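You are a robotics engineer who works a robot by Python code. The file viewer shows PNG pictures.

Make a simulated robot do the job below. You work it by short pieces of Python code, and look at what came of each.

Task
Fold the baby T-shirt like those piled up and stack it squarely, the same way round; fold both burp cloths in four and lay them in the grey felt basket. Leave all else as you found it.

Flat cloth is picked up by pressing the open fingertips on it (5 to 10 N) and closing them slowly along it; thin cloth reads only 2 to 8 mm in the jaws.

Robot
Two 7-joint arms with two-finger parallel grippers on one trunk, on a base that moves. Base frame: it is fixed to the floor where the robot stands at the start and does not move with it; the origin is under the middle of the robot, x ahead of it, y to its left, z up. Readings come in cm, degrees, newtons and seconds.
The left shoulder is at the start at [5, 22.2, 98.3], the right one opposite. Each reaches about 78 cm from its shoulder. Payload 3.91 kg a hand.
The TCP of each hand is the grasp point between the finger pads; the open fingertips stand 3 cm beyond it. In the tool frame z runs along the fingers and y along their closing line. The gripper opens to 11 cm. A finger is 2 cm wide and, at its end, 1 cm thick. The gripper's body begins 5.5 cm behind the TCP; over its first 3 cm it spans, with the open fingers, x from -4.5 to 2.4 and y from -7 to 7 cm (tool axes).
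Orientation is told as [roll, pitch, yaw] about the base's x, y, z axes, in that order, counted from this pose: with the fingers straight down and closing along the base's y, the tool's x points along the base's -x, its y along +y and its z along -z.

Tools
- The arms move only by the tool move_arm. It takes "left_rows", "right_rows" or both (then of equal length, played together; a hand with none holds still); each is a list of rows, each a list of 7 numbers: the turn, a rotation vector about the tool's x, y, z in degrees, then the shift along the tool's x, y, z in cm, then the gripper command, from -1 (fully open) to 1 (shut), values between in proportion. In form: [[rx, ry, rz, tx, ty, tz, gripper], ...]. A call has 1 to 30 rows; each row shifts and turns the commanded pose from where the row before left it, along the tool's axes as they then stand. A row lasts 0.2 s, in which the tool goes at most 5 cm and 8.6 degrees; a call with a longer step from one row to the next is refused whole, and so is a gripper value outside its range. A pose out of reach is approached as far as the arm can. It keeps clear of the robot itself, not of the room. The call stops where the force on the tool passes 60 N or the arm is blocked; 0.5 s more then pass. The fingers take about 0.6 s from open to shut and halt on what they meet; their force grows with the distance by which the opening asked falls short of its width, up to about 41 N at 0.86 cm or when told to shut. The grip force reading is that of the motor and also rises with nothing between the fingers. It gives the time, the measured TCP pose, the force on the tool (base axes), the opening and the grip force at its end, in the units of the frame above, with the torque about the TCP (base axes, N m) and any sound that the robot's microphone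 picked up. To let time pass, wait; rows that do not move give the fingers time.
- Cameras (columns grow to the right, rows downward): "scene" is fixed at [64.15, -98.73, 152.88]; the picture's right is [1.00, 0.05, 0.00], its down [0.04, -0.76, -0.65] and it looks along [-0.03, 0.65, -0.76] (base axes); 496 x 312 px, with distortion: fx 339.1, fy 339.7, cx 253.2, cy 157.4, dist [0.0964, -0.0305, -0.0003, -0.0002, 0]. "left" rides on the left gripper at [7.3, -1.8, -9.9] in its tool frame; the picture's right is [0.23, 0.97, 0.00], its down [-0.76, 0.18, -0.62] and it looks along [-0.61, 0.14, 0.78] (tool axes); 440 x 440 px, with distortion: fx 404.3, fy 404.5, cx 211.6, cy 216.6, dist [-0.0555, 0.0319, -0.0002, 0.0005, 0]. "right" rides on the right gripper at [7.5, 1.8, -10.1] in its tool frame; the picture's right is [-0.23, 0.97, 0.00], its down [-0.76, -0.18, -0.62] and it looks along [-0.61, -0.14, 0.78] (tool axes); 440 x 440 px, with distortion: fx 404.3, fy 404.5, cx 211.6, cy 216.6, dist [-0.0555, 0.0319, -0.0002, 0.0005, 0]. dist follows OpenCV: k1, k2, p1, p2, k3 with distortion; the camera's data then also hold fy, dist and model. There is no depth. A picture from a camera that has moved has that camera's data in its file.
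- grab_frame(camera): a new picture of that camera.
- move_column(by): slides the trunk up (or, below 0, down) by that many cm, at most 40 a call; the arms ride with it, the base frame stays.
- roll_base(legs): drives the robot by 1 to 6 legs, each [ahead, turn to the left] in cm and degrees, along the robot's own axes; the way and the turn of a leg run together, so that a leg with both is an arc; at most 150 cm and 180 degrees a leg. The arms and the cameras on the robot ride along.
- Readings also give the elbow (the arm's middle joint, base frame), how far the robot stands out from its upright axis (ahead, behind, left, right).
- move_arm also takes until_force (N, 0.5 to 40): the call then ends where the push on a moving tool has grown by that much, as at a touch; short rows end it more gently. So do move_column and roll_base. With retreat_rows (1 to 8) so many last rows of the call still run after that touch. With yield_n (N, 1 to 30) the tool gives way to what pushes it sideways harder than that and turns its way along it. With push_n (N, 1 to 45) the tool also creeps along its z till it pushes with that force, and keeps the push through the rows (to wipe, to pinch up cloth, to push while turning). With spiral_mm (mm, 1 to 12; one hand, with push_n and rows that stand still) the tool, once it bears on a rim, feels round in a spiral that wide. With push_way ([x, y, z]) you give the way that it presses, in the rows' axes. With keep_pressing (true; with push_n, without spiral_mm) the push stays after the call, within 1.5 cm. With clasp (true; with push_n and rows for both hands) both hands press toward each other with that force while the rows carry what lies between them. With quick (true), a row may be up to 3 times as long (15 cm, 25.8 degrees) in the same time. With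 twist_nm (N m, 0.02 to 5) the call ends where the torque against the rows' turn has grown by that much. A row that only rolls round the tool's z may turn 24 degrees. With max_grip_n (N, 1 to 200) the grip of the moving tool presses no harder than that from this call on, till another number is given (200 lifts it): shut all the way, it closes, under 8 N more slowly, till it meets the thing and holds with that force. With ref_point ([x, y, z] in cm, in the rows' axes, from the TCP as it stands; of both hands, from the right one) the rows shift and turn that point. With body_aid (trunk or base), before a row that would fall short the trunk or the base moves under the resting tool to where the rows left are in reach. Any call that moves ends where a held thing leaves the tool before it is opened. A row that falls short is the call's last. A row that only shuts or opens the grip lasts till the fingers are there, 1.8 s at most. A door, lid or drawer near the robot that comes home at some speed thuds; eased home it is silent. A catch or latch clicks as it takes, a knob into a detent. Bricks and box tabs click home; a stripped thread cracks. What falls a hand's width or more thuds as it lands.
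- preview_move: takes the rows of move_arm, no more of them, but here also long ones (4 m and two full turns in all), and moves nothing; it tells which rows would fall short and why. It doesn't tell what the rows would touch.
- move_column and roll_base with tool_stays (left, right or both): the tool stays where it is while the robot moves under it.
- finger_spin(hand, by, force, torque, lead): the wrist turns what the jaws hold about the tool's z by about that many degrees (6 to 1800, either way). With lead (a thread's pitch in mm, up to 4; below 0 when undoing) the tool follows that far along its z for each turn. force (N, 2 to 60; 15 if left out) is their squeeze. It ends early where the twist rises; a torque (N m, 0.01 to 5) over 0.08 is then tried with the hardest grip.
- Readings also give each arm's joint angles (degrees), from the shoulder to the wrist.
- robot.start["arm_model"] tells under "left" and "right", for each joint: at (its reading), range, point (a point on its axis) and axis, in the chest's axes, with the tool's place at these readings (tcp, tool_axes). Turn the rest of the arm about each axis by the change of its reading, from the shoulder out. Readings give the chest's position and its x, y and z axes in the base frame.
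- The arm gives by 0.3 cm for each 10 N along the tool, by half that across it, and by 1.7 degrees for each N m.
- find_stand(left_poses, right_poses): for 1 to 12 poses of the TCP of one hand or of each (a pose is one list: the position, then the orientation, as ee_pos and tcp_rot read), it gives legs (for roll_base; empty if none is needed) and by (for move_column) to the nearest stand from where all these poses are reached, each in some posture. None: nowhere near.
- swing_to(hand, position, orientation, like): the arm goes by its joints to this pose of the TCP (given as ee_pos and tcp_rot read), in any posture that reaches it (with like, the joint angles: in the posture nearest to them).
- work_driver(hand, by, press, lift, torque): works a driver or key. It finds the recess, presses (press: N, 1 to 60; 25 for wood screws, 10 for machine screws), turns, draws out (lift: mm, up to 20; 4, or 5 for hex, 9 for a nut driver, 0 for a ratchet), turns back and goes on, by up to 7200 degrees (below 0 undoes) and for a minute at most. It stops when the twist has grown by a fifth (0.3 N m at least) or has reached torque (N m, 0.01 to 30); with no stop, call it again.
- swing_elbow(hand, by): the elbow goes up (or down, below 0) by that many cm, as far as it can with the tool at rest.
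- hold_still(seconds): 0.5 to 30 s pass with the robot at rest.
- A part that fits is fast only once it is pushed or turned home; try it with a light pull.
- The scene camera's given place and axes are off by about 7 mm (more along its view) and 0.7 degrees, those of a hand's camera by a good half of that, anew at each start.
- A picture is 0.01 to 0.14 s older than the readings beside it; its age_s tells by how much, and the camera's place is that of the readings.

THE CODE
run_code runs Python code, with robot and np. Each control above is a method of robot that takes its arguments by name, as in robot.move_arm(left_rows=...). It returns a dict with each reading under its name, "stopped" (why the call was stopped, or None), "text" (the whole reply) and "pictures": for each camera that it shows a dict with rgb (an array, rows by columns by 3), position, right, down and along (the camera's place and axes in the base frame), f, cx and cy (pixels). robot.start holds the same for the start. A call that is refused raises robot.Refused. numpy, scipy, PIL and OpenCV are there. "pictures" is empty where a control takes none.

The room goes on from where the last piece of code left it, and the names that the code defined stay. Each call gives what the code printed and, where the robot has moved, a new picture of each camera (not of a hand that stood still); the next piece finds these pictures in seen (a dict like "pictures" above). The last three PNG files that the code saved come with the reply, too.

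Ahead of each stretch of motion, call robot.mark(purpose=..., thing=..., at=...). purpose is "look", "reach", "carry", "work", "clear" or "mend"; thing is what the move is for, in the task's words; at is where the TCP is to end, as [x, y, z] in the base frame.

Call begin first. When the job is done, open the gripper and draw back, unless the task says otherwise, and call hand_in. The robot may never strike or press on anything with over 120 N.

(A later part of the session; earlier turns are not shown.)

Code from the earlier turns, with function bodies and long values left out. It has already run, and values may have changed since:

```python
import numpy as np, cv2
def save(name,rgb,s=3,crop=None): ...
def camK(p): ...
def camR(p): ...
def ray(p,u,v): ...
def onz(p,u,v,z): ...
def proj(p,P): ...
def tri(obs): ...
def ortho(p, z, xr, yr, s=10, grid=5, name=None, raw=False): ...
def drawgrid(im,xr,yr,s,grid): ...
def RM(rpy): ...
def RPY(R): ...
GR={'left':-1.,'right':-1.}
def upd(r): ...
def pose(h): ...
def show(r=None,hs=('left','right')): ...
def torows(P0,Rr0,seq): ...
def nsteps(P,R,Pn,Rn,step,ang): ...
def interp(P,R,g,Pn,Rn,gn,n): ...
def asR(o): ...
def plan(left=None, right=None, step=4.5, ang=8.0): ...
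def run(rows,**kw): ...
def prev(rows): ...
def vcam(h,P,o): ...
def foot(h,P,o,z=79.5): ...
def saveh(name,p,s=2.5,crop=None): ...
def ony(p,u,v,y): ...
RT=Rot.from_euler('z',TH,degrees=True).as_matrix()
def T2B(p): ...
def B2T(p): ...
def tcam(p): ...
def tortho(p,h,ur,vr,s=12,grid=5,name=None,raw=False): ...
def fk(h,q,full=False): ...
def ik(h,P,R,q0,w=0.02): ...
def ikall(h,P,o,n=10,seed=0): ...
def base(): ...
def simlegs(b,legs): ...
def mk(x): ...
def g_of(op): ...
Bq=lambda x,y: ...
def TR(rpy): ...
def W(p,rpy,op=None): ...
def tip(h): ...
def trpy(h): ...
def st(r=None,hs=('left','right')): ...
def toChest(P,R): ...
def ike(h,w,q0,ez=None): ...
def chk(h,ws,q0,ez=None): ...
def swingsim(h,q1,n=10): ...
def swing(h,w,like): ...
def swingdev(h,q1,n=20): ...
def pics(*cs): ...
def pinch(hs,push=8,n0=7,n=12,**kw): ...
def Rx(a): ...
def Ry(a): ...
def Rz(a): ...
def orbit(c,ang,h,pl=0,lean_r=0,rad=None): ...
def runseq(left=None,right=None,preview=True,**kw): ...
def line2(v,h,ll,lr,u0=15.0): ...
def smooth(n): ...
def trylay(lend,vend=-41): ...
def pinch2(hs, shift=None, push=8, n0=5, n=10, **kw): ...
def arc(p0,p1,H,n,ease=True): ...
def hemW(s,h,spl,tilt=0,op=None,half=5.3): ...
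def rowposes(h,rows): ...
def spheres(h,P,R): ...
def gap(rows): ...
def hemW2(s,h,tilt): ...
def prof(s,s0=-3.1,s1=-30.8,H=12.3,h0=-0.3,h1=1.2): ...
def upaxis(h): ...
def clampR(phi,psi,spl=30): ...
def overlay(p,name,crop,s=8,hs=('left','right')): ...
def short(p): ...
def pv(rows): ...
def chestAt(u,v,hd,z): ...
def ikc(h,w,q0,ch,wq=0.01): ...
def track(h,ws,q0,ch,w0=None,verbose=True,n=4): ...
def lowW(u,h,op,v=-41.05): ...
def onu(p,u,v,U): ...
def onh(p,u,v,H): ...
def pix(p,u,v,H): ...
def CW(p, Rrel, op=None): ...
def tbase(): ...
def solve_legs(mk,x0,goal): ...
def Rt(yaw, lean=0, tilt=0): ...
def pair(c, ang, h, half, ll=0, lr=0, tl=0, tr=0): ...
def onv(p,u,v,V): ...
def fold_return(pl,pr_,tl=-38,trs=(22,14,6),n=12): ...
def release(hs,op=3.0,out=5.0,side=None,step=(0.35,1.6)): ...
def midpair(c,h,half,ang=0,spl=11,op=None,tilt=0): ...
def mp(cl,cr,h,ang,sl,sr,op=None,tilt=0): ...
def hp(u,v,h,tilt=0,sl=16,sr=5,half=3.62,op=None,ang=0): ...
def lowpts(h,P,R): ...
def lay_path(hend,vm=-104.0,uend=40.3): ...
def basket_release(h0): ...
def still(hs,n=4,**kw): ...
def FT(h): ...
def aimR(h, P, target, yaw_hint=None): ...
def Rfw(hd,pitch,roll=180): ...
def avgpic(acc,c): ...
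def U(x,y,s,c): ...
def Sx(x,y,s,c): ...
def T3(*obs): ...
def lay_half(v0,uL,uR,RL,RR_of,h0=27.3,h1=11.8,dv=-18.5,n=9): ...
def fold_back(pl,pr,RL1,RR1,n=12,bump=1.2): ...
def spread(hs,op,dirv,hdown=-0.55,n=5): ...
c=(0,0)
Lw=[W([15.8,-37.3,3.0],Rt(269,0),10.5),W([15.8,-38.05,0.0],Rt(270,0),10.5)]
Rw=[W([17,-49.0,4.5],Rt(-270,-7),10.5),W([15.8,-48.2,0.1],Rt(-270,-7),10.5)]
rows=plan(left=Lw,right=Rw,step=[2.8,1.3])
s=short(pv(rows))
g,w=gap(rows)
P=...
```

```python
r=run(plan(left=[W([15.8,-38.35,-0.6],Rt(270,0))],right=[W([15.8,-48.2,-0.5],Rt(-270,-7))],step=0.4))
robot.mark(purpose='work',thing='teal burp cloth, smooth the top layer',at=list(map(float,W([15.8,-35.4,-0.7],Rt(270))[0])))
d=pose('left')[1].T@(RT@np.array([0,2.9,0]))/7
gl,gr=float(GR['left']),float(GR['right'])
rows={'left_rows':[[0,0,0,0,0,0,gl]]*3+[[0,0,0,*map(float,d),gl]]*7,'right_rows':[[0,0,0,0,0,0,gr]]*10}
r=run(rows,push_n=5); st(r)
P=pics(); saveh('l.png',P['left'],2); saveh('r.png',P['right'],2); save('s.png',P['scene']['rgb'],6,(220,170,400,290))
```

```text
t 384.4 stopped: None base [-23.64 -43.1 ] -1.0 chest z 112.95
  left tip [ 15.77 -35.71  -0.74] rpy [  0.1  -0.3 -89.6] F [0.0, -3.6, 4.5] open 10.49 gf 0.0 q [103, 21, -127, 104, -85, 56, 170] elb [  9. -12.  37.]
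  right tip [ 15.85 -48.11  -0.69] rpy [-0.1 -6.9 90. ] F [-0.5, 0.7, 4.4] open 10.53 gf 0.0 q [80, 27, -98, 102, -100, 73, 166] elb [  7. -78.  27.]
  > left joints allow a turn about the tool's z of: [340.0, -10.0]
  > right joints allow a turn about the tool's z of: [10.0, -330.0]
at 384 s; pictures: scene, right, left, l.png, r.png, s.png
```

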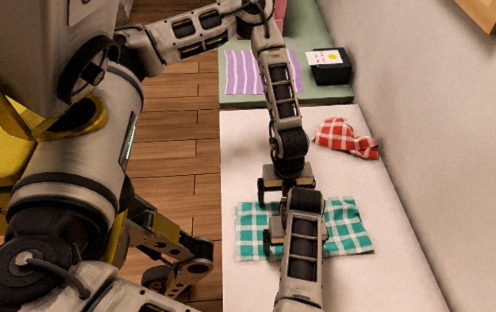

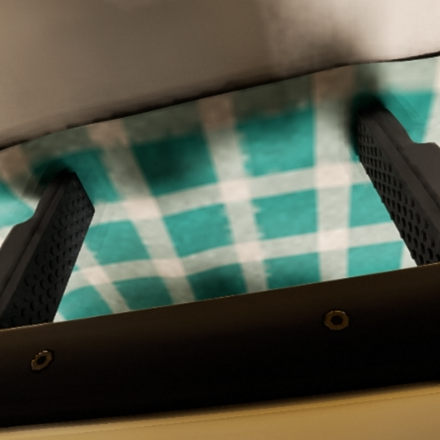

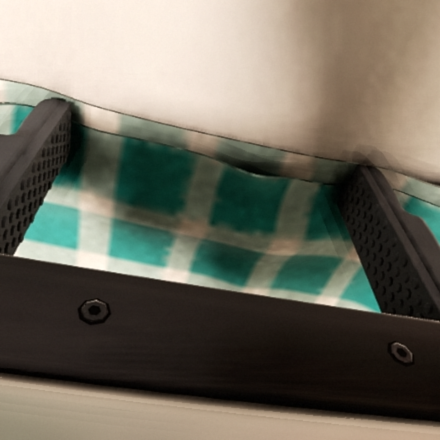

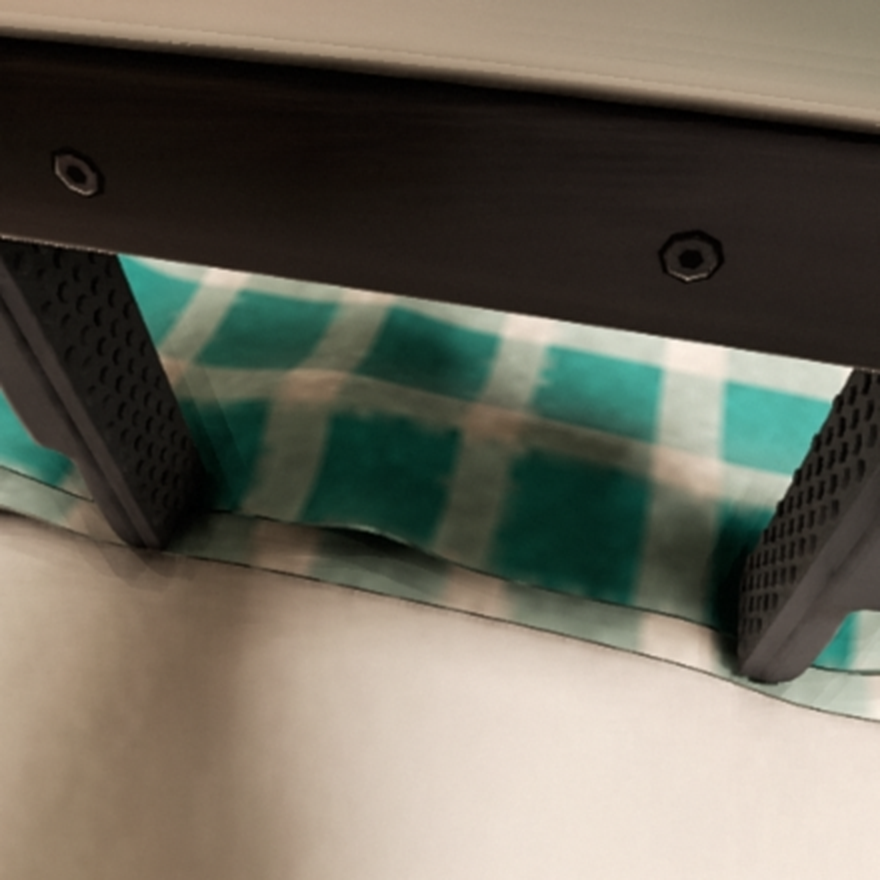

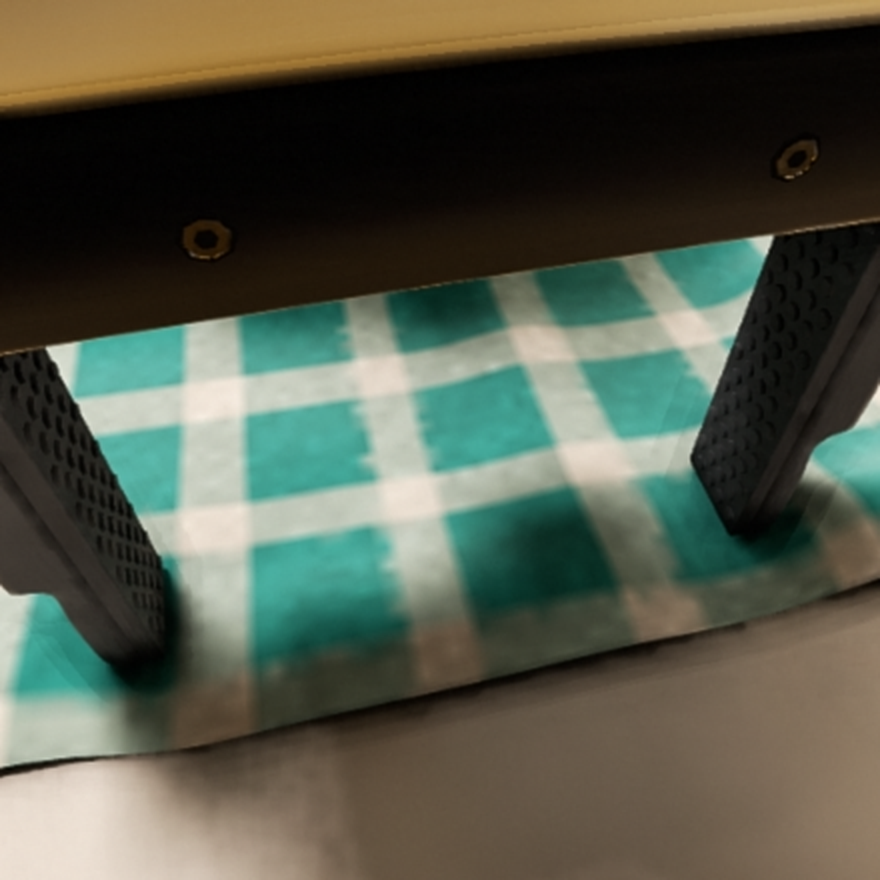

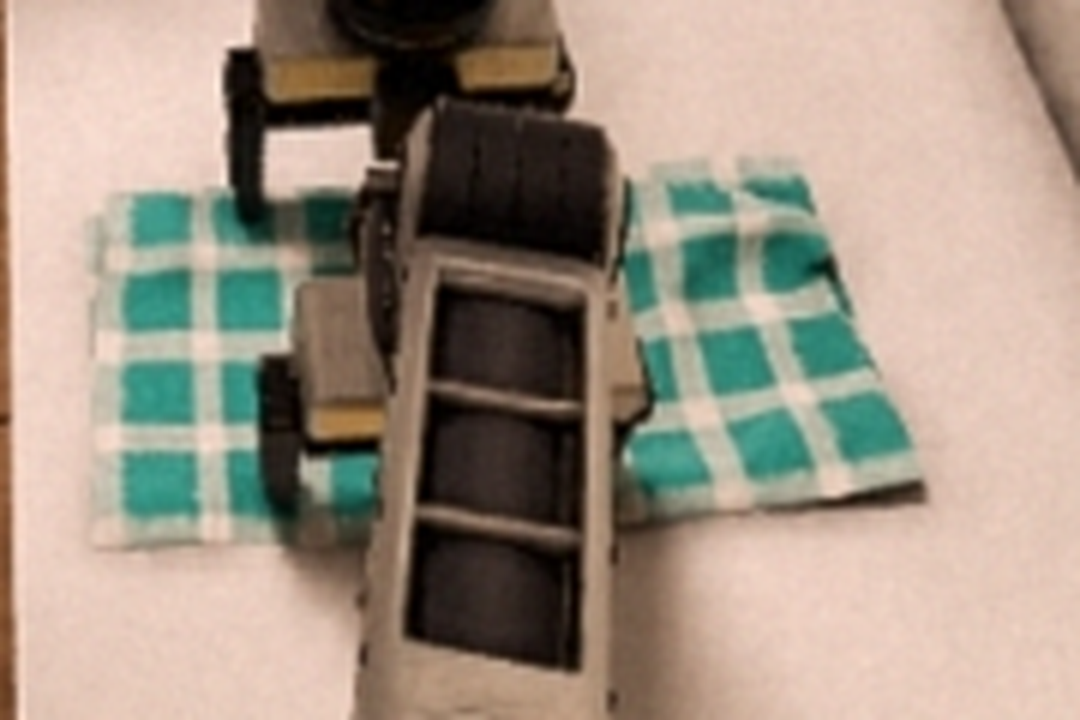

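```python
Lw=[W([16.3,-35.7,2.8],Rt(270,0),10.5),W([24,-36.5,5],Rt(270,0),4),W([30.4,-37.0,4.0],Rt(270,-1),3.2)]
Rw=[W([16.3,-48.1,2.8],Rt(-270,-7),10.5),W([24,-48.3,5],Rt(-270,-5),4),W([31.2,-48.3,4.0],Rt(-270,-3),3.2)]
rows=plan(left=Lw,right=Rw,step=[1.8,2.7,2.2]); s=short(pv(rows)); g,w=gap(rows); print(s)
if s=='OK' and g>0.8:
    robot.mark(purpose='reach',thing='teal burp cloth, far corners for the second fold',at=list(map(float,Lw[-1][0])))
    r=run(rows); st(r)
    P=pics(); saveh('l.png',P['left'],2); tortho(P['right'],-0.5,(22,38),(-54,-32),35,2,'o1.png'); tortho(P['left'],-0.5,(22,38),(-54,-32),35,2,'o2.png')
```

```text
hand gap 1.9 (row 9), wall 5.5
OK
t 386.7 stopped: None base [-23.64 -43.1 ] -1.0 chest z 112.94
  left tip [ 30.35 -36.8    3.63] rpy [ -0.1  -0.5 -90.1] F [-0.5, 0.3, -2.7] open 3.2 gf 0.1 q [97, 11, -118, 63, -70, 70, 138] elb [ 11. -17.  35.]
  right tip [ 31.2  -48.4    3.67] rpy [ 0.2 -3.  90.1] F [-0.6, 0.7, -0.1] open 3.24 gf 0.0 q [84, 9, -93, 56, -90, 82, 136] elb [ 10. -69.  29.]
  > left joints allow a turn about the tool's z of: [310.0, -40.0]
  > right joints allow a turn about the tool's z of: [30.0, -300.0]
at 387 s; pictures: scene, right, left, l.png, o1.png, o2.png
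```

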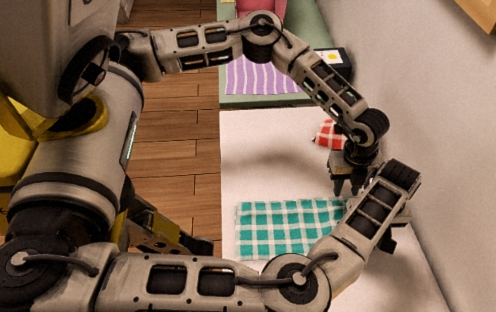

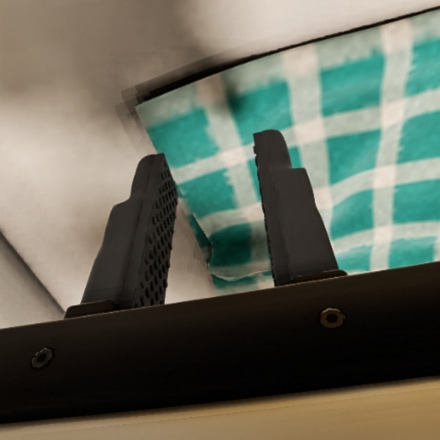

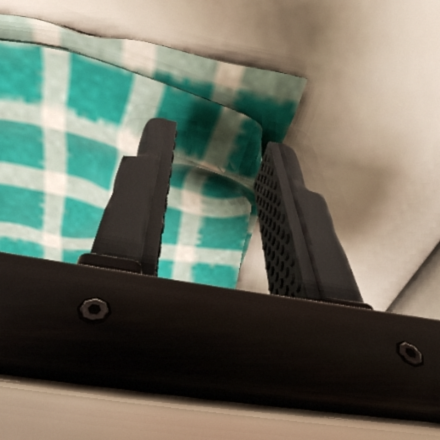

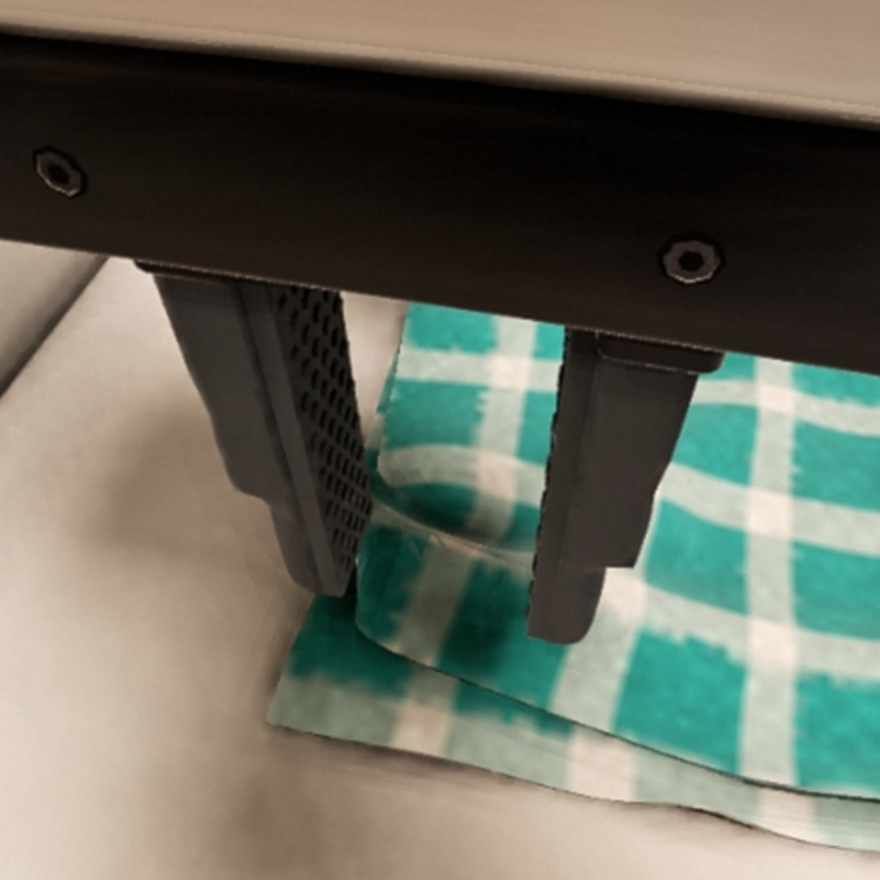

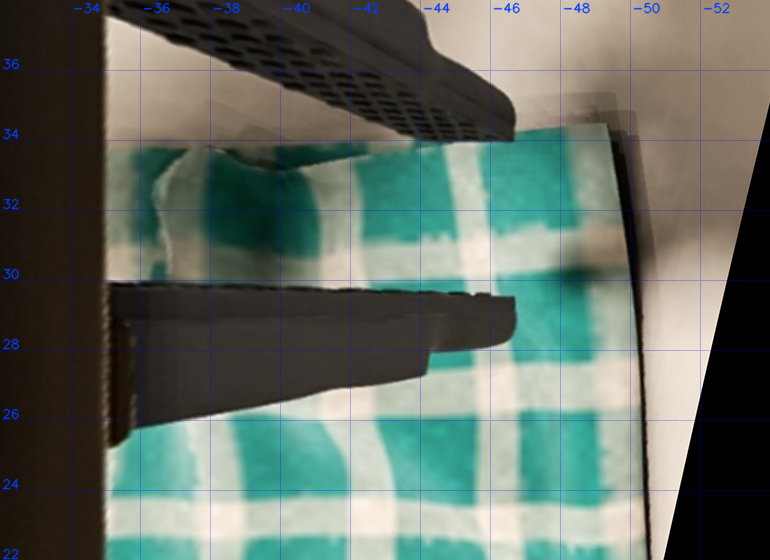

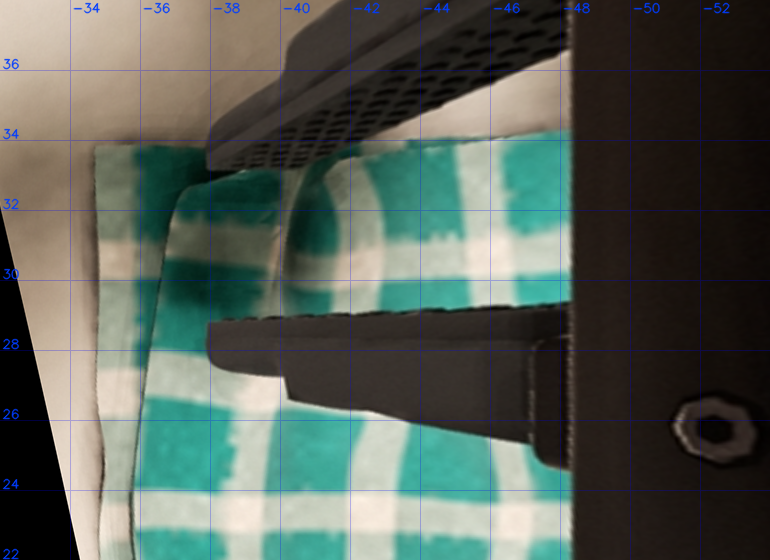

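```python
rows=plan(left=[W([30.5,-37.6,0.8],Rt(272,0),3.2),W([30.5,-37.9,-0.55],Rt(272,0),3.2)],right=[W([31.1,-48.3,0.8],Rt(-268,-5),3.2),W([31.1,-48.3,-0.5],Rt(-268,-5),3.2)],step=[1.5,0.5])
s=short(pv(rows)); g,w=gap(rows); print(s)
if s=='OK' and g>0.8:
    r=run(rows)
    robot.mark(purpose='work',thing='teal burp cloth, pinch both far corners',at=list(map(float,W([30.5,-36.4,-0.7],Rt(272))[0])))
    d=pose('left')[1].T@(RT@np.array([0,1.6,0]))/4
    gl,gr=float(GR['left']),float(GR['right'])
    rows={'left_rows':[[0,0,0,0,0,0,gl]]*3+[[0,0,0,*map(float,d),gl]]*4,'right_rows':[[0,0,0,0,0,0,gr]]*7}
    r=run(rows,push_n=6); st(r)
    P=pics(); saveh('l.png',P['left'],2); saveh('r.png',P['right'],2)
```

```text
hand gap 1.3 (row 5), wall 5.5
OK
t 389.7 stopped: None base [-23.64 -43.1 ] -1.0 chest z 112.95
  left tip [ 30.52 -36.65  -0.71] rpy [  0.4  -0.5 -88.1] F [0.8, -4.1, 5.9] open 3.2 gf 0.1 q [92, 10, -119, 60, -72, 66, 139] elb [ 11. -18.  32.]
  right tip [ 31.2  -48.2   -0.69] rpy [-0.4 -4.8 92. ] F [-1.8, 0.9, 6.3] open 3.24 gf 0.0 q [80, 9, -94, 54, -92, 76, 132] elb [ 10. -69.  26.]
  > left joints allow a turn about the tool's z of: [310.0, -30.0]
  > right joints allow a turn about the tool's z of: [40.0, -300.0]
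at 390 s; pictures: scene, right, left, l.png, r.png
```

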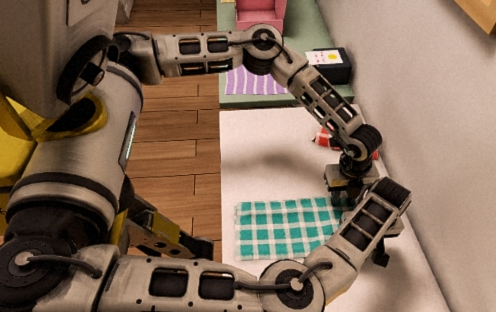

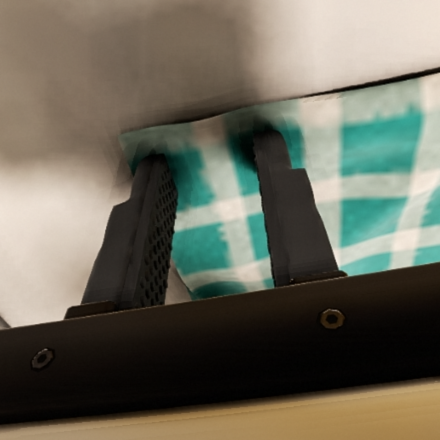

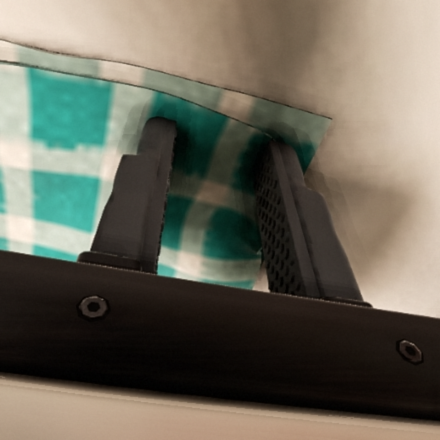

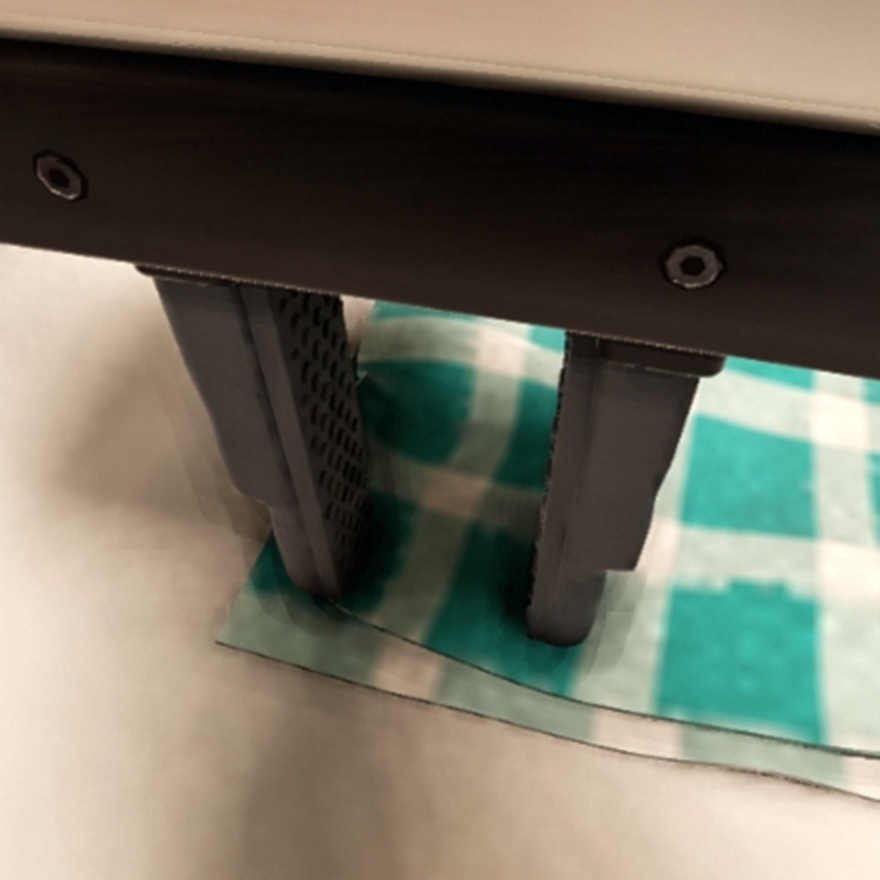

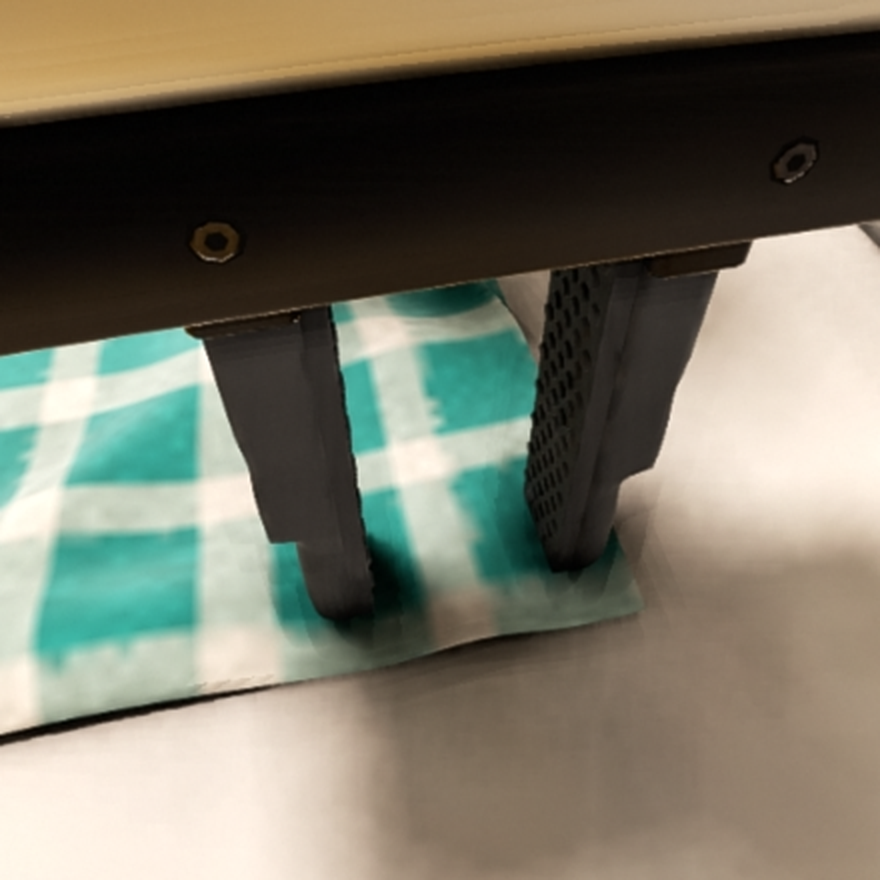

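```python
r=pinch2(['left','right'],push=8,n0=3); st(r)
P=pics(); saveh('l.png',P['left'],2); saveh('r.png',P['right'],2)
```

```text
t 396.7 stopped: stopped in row 11 (left hand): the held thing left the tool; the commanded pose is now the measured one base [-23.65 -43.1 ] -1.0 chest z 112.92
  left tip [ 30.64 -36.56  -0.69] rpy [  0.5  -0.6 -87.8] F [0.5, -1.1, 0.6] open 0.59 gf 0.1 q [92, 10, -119, 60, -73, 66, 140] elb [ 11. -18.  32.]
  right tip [ 31.25 -48.05  -0.64] rpy [-0.4 -5.1 92.2] F [-1.4, 1.3, 2.9] open 0.62 gf 6.0 q [80, 9, -93, 54, -92, 76, 132] elb [ 10. -68.  26.]
  > left joints allow a turn about the tool's z of: [310.0, -30.0]
  > right joints allow a turn about the tool's z of: [40.0, -300.0]
  > stopped in row 11 (left hand): the held thing left the tool; the commanded pose is now the measured one
at 397 s; pictures: scene, right, left, l.png, r.png
```

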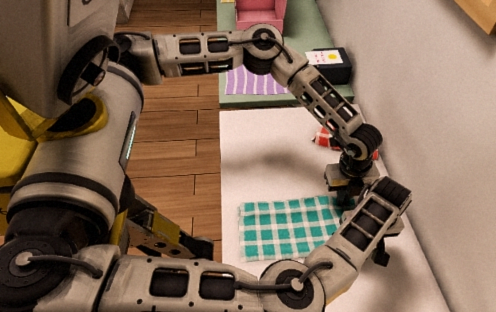

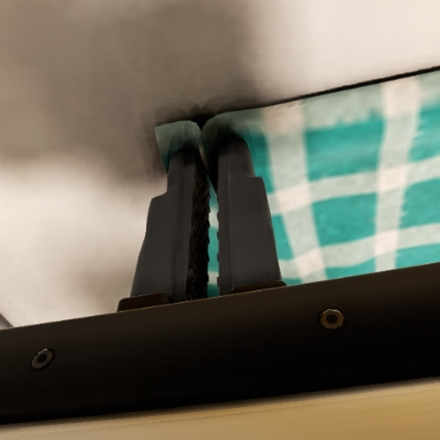

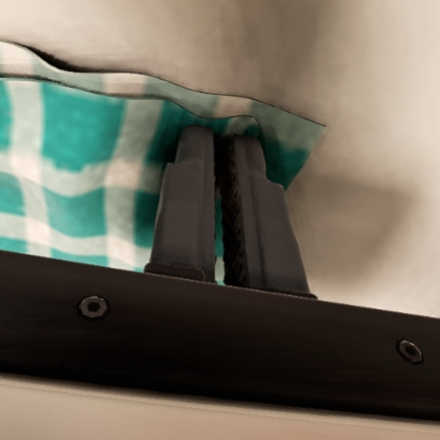

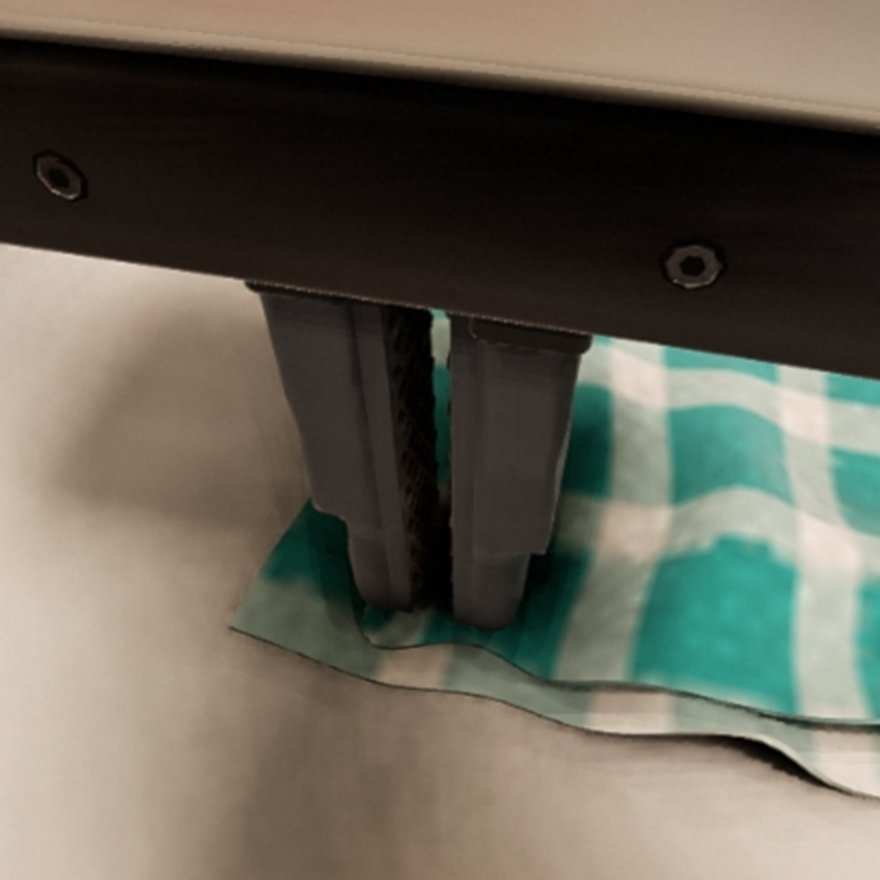

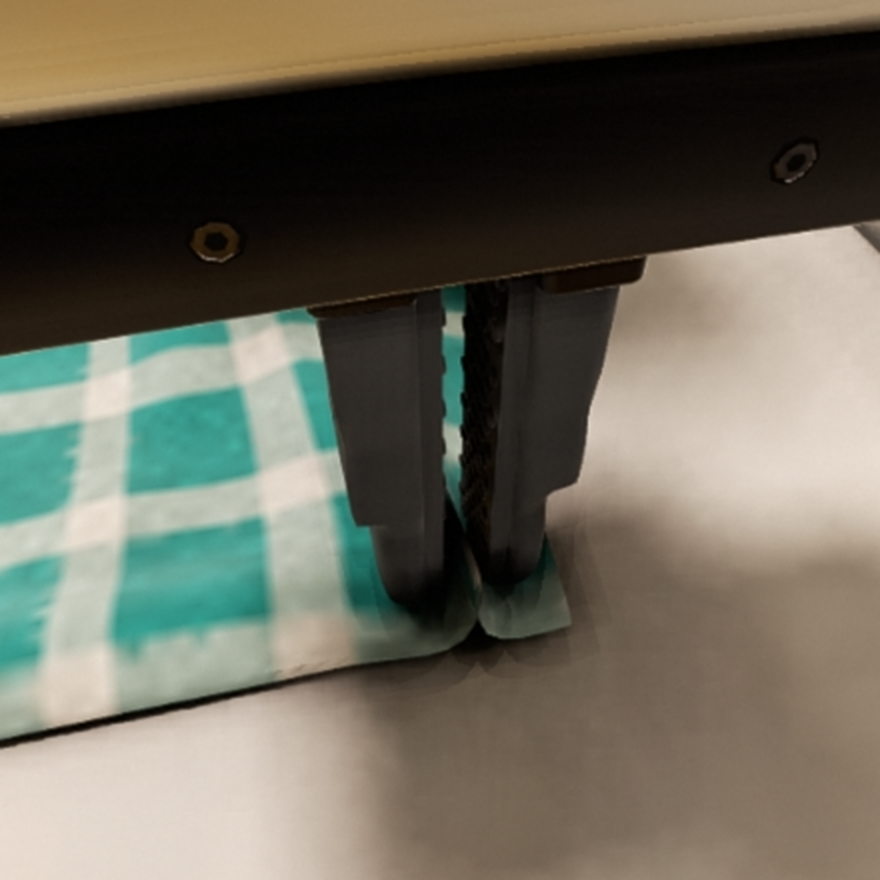

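```python
GR['left']=g_of(0.6); GR['right']=g_of(0.6)
robot.mark(purpose='mend',thing='teal burp cloth, left corner anew',at=list(map(float,W([30.3,-37.6,0.6],Rt(272))[0])))
tr_=tip('right'); RR=pose('right')[1]
rows=plan(left=[W([30.6,-36.6,0.6],Rt(272,-1),0.8),W([30.3,-37.4,0.9],Rt(272,-1),3.4)],right=[W(tr_,RR,0),W(tr_,RR,0)],step=[0.7,0.4])
g,w=gap(rows)
r=run(rows); st(r)
P=pics(); saveh('l.png',P['left'],2); tortho(P['right'],-0.5,(22,38),(-54,-32),35,2,'o1.png'); tortho(P['left'],-0.6,(22,38),(-54,-32),35,2,'o2.png')
```

```text
hand gap 2.1 (row 5), wall 5.5
t 398.0 stopped: None base [-23.64 -43.1 ] -1.0 chest z 112.94
  left tip [ 30.29 -37.32   0.82] rpy [  0.1  -0.8 -87.8] F [0.1, 0.1, -0.6] open 3.39 gf 0.1 q [94, 10, -118, 62, -72, 67, 140] elb [ 11. -18.  33.]
  right tip [ 31.26 -48.06  -0.64] rpy [-0.5 -5.1 92.1] F [-0.6, 0.7, 2.2] open 0.47 gf 32.4 q [80, 9, -93, 54, -92, 76, 132] elb [ 10. -69.  26.]
  > left joints allow a turn about the tool's z of: [310.0, -30.0]
  > right joints allow a turn about the tool's z of: [40.0, -300.0]
at 398 s; pictures: scene, left, l.png, o1.png, o2.png
```

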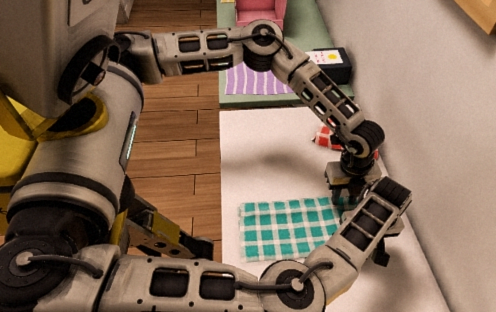

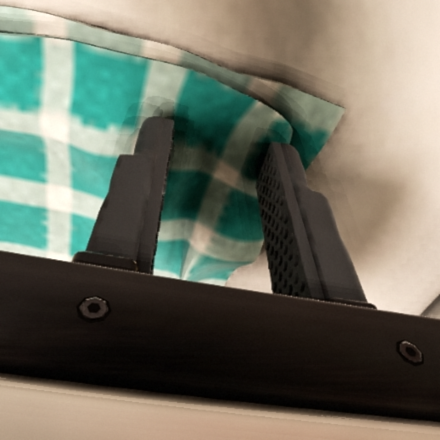

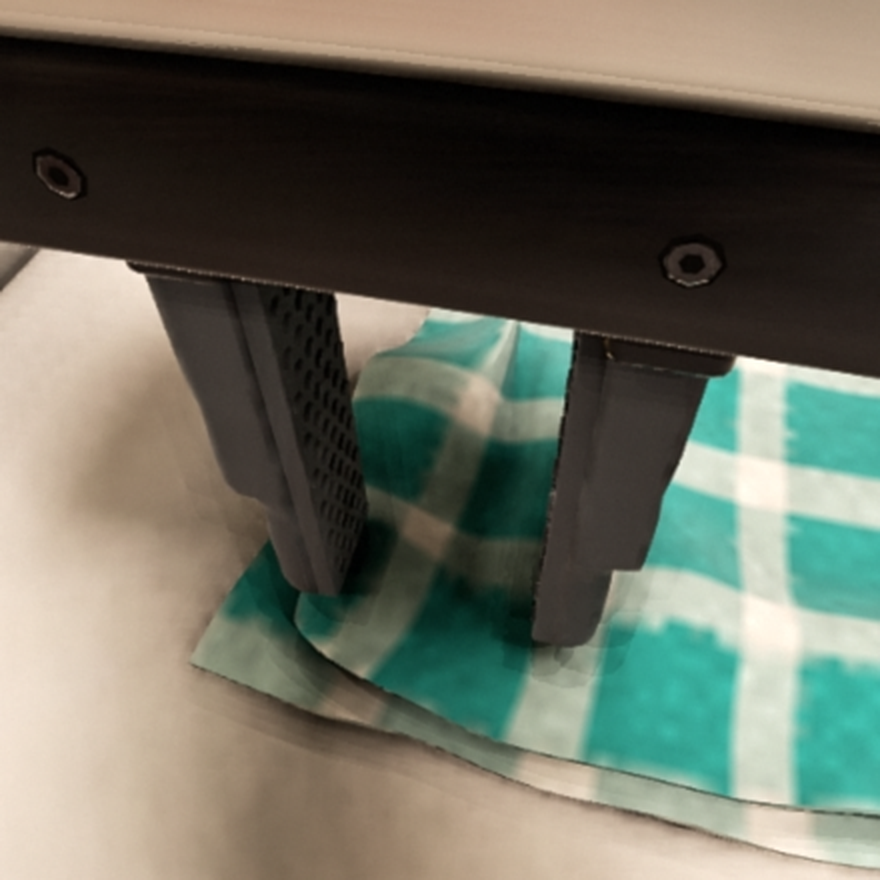

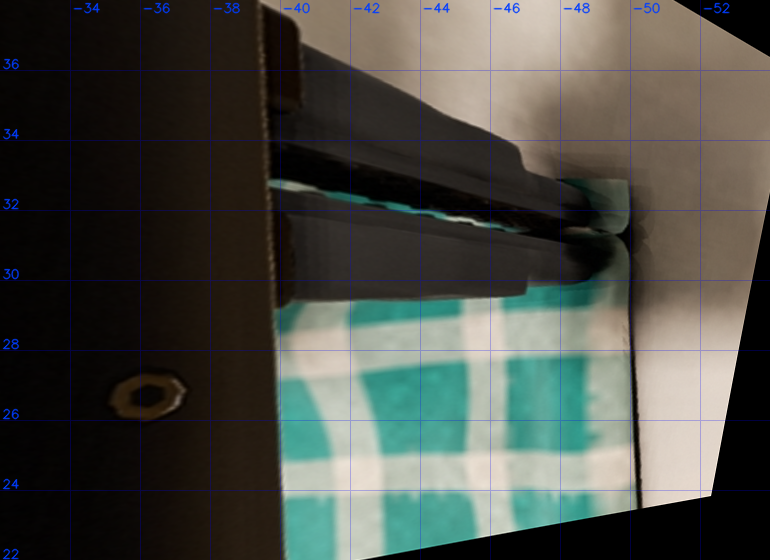

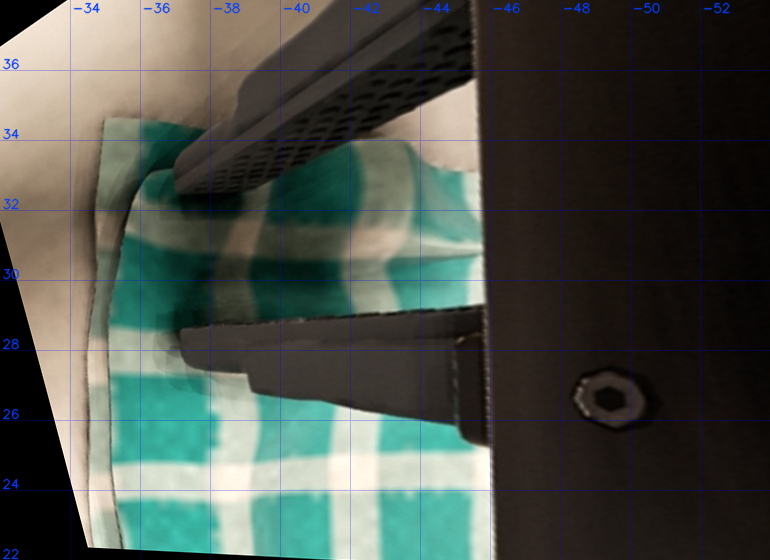

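```python
r=run(plan(left=[W([30.45,-37.3,-0.6],Rt(272,-0.5),3.4)],step=0.5))
robot.mark(purpose='work',thing='teal burp cloth, pinch left corner',at=list(map(float,W([30.45,-37.3,-0.7],Rt(272))[0])))
r=pinch2(['left'],push=9,n0=4); st(r)
P=pics(); saveh('l.png',P['left'],2)
```

```text
t 407.9 stopped: None base [-23.64 -43.1 ] -1.0 chest z 112.95
  left tip [ 30.58 -37.38  -0.73] rpy [  0.3  -0.7 -87.9] F [1.1, -0.9, 9.2] open 0.23 gf 41.0 q [92, 9, -119, 59, -73, 66, 140] elb [ 11. -19.  32.]
  right tip [ 31.21 -48.05  -0.64] rpy [-0.5 -5.1 92.1] F [-1.4, 0.3, 1.5] open 0.47 gf 32.6 q [80, 9, -93, 54, -92, 76, 132] elb [ 10. -69.  26.]
  > left joints allow a turn about the tool's z of: [310.0, -30.0]
at 408 s; pictures: scene, left, l.png
```

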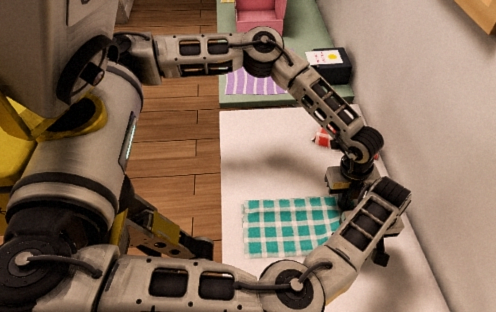

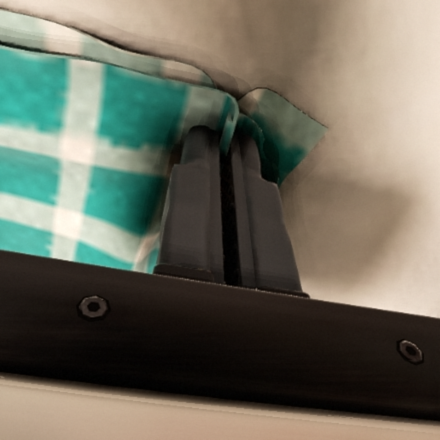

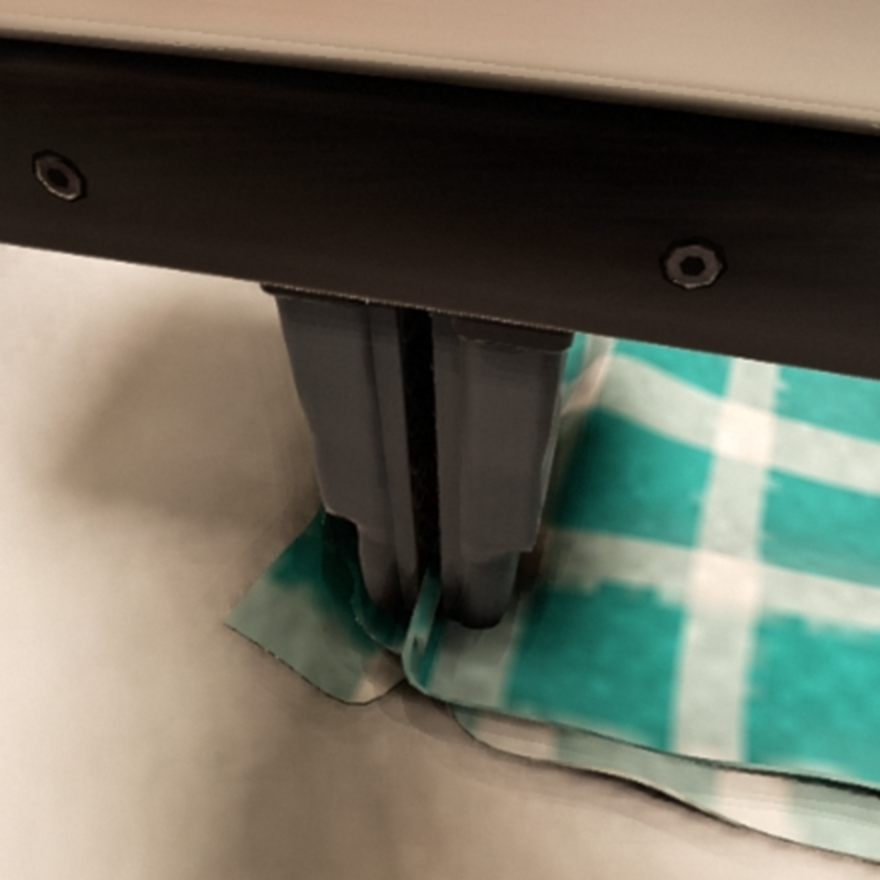

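```python
robot.mark(purpose='work',thing='teal burp cloth, lift the far end',at=list(map(float,W([29.5,-37.3,4],Rt(272))[0])))
rows=plan(left=[W([29.6,-37.3,4.2],Rt(270,-2))],right=[W([30.2,-48.1,4.2],Rt(-270,-4))],step=1.3); gap(rows)
r=run(rows); st(r)
P=pics(); saveh('l.png',P['left'],2); saveh('r.png',P['right'],2); save('s.png',P['scene']['rgb'],6,(220,170,400,290))
```

```text
hand gap 2.0 (row 1), wall 5.8
t 409.0 stopped: None base [-23.65 -43.1 ] -1.0 chest z 112.94
  left tip [ 29.47 -37.17   3.64] rpy [ -0.4  -2.1 -90.2] F [-0.5, 1.0, -3.2] open 0.23 gf 41.2 q [97, 13, -117, 67, -71, 69, 139] elb [ 11. -17.  35.]
  right tip [ 30.3  -48.09   4.13] rpy [ 0.4 -4.1 90.2] F [-0.2, -0.8, -1.1] open 0.47 gf 32.9 q [84, 11, -92, 60, -90, 82, 138] elb [ 10. -70.  29.]
  > left joints allow a turn about the tool's z of: [310.0, -30.0]
  > right joints allow a turn about the tool's z of: [30.0, -310.0]
at 409 s; pictures: scene, right, left, l.png, r.png, s.png
```

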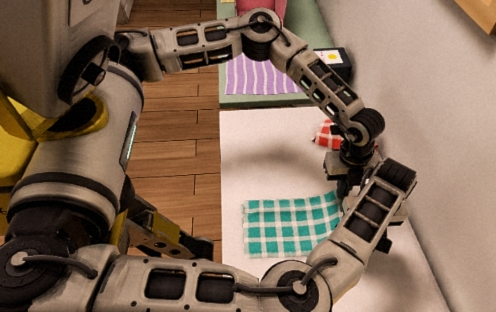

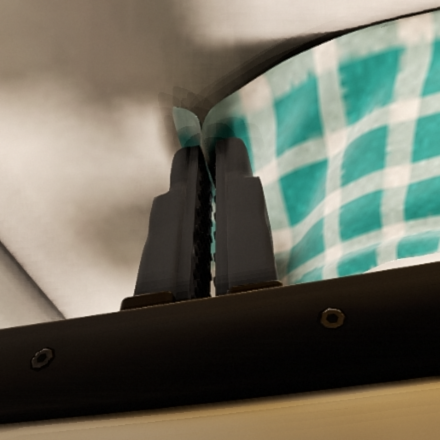

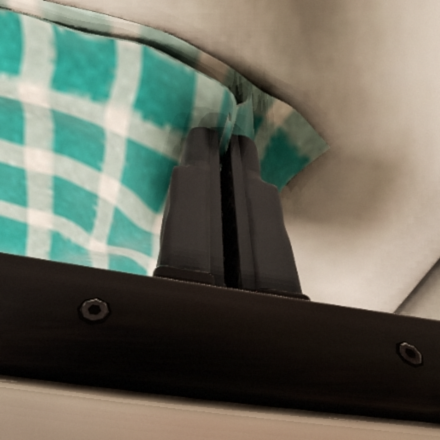

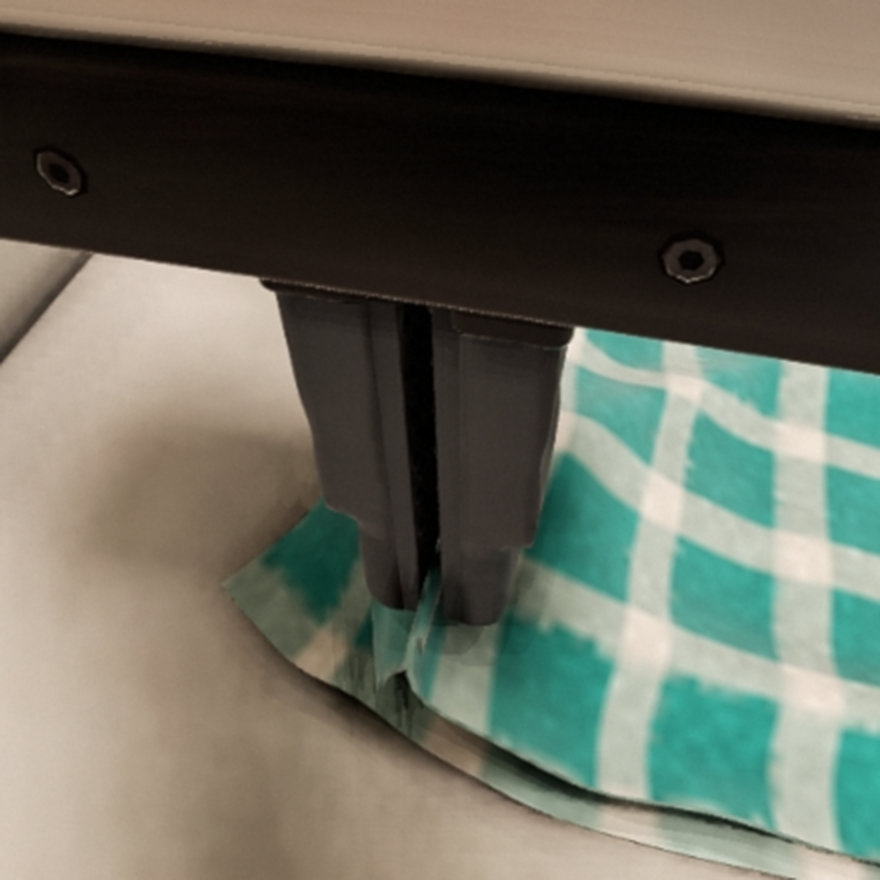

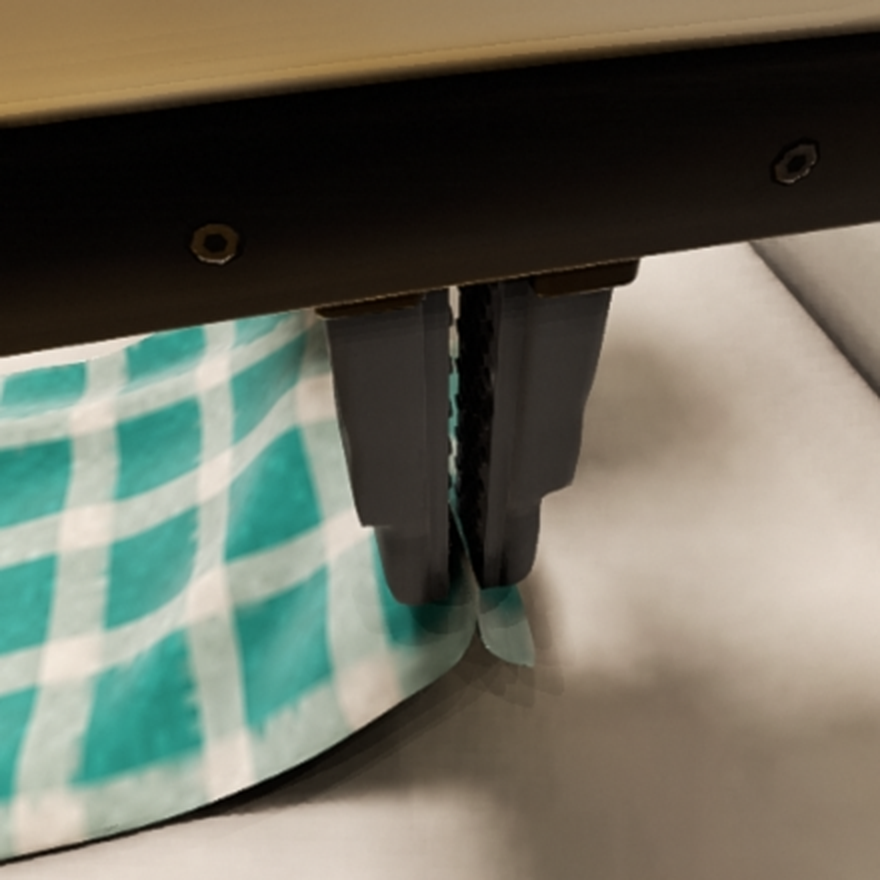

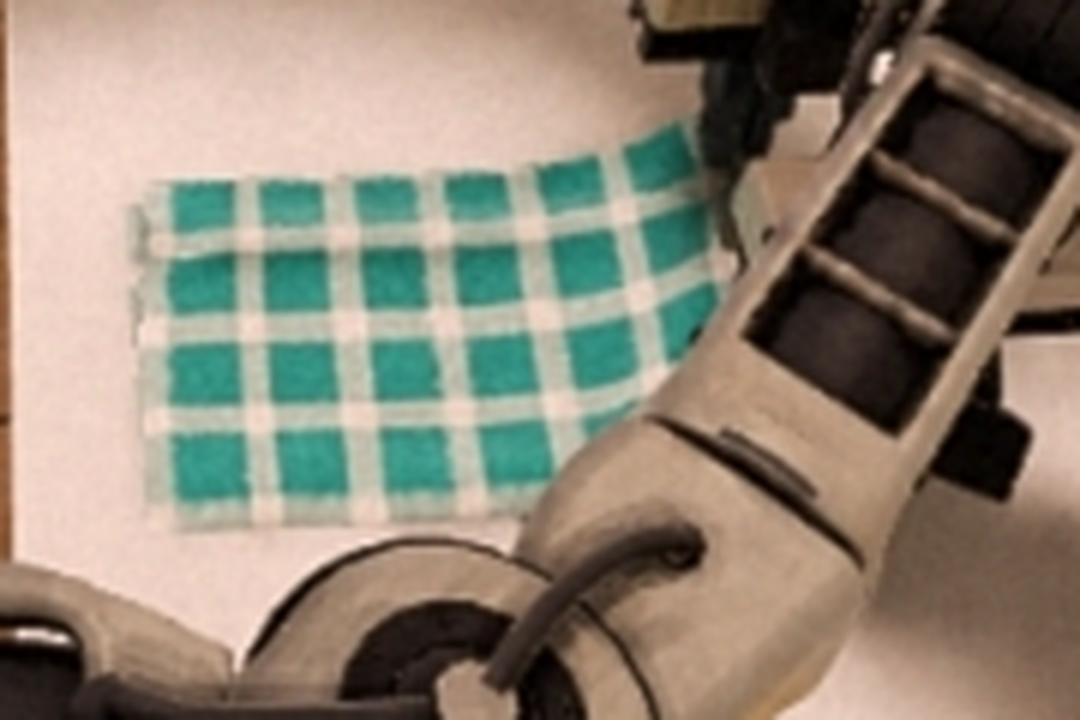

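```python
robot.mark(purpose='mend',thing='teal burp cloth, take the lower layer too',at=list(map(float,W([31.3,-37.0,0.2],Rt(272))[0])))
rows=plan(left=[W([30.3,-37.2,-0.1],Rt(272,-1)),W([31.3,-37.0,0.3],Rt(272,-1),3.6)],right=[W([31.3,-48.1,-0.2],Rt(-268,-5)),W([31.3,-48.1,-0.45],Rt(-268,-5))],step=[1.2,0.3]); gap(rows)
r=run(rows); st(r)
P=pics(); saveh('l.png',P['left'],2); tortho(P['left'],-0.7,(22,38),(-50,-32),40,1,'o2.png')
```

```text
hand gap 2.2 (row 4), wall 5.4
t 411.0 stopped: None base [-23.64 -43.1 ] -1.0 chest z 112.94
  left tip [ 31.37 -37.16   0.28] rpy [ -0.1  -1.  -87.9] F [-1.2, -0.3, -2.6] open 3.55 gf 0.1 q [92, 8, -117, 57, -72, 68, 137] elb [ 11. -19.  32.]
  right tip [ 31.3  -48.18  -0.49] rpy [-0.2 -4.7 91.7] F [-1.3, -1.4, -0.7] open 0.47 gf 32.8 q [80, 9, -93, 54, -92, 77, 132] elb [ 10. -68.  27.]
  > left joints allow a turn about the tool's z of: [310.0, -40.0]
  > right joints allow a turn about the tool's z of: [40.0, -300.0]
at 411 s; pictures: scene, right, left, l.png, o2.png
```

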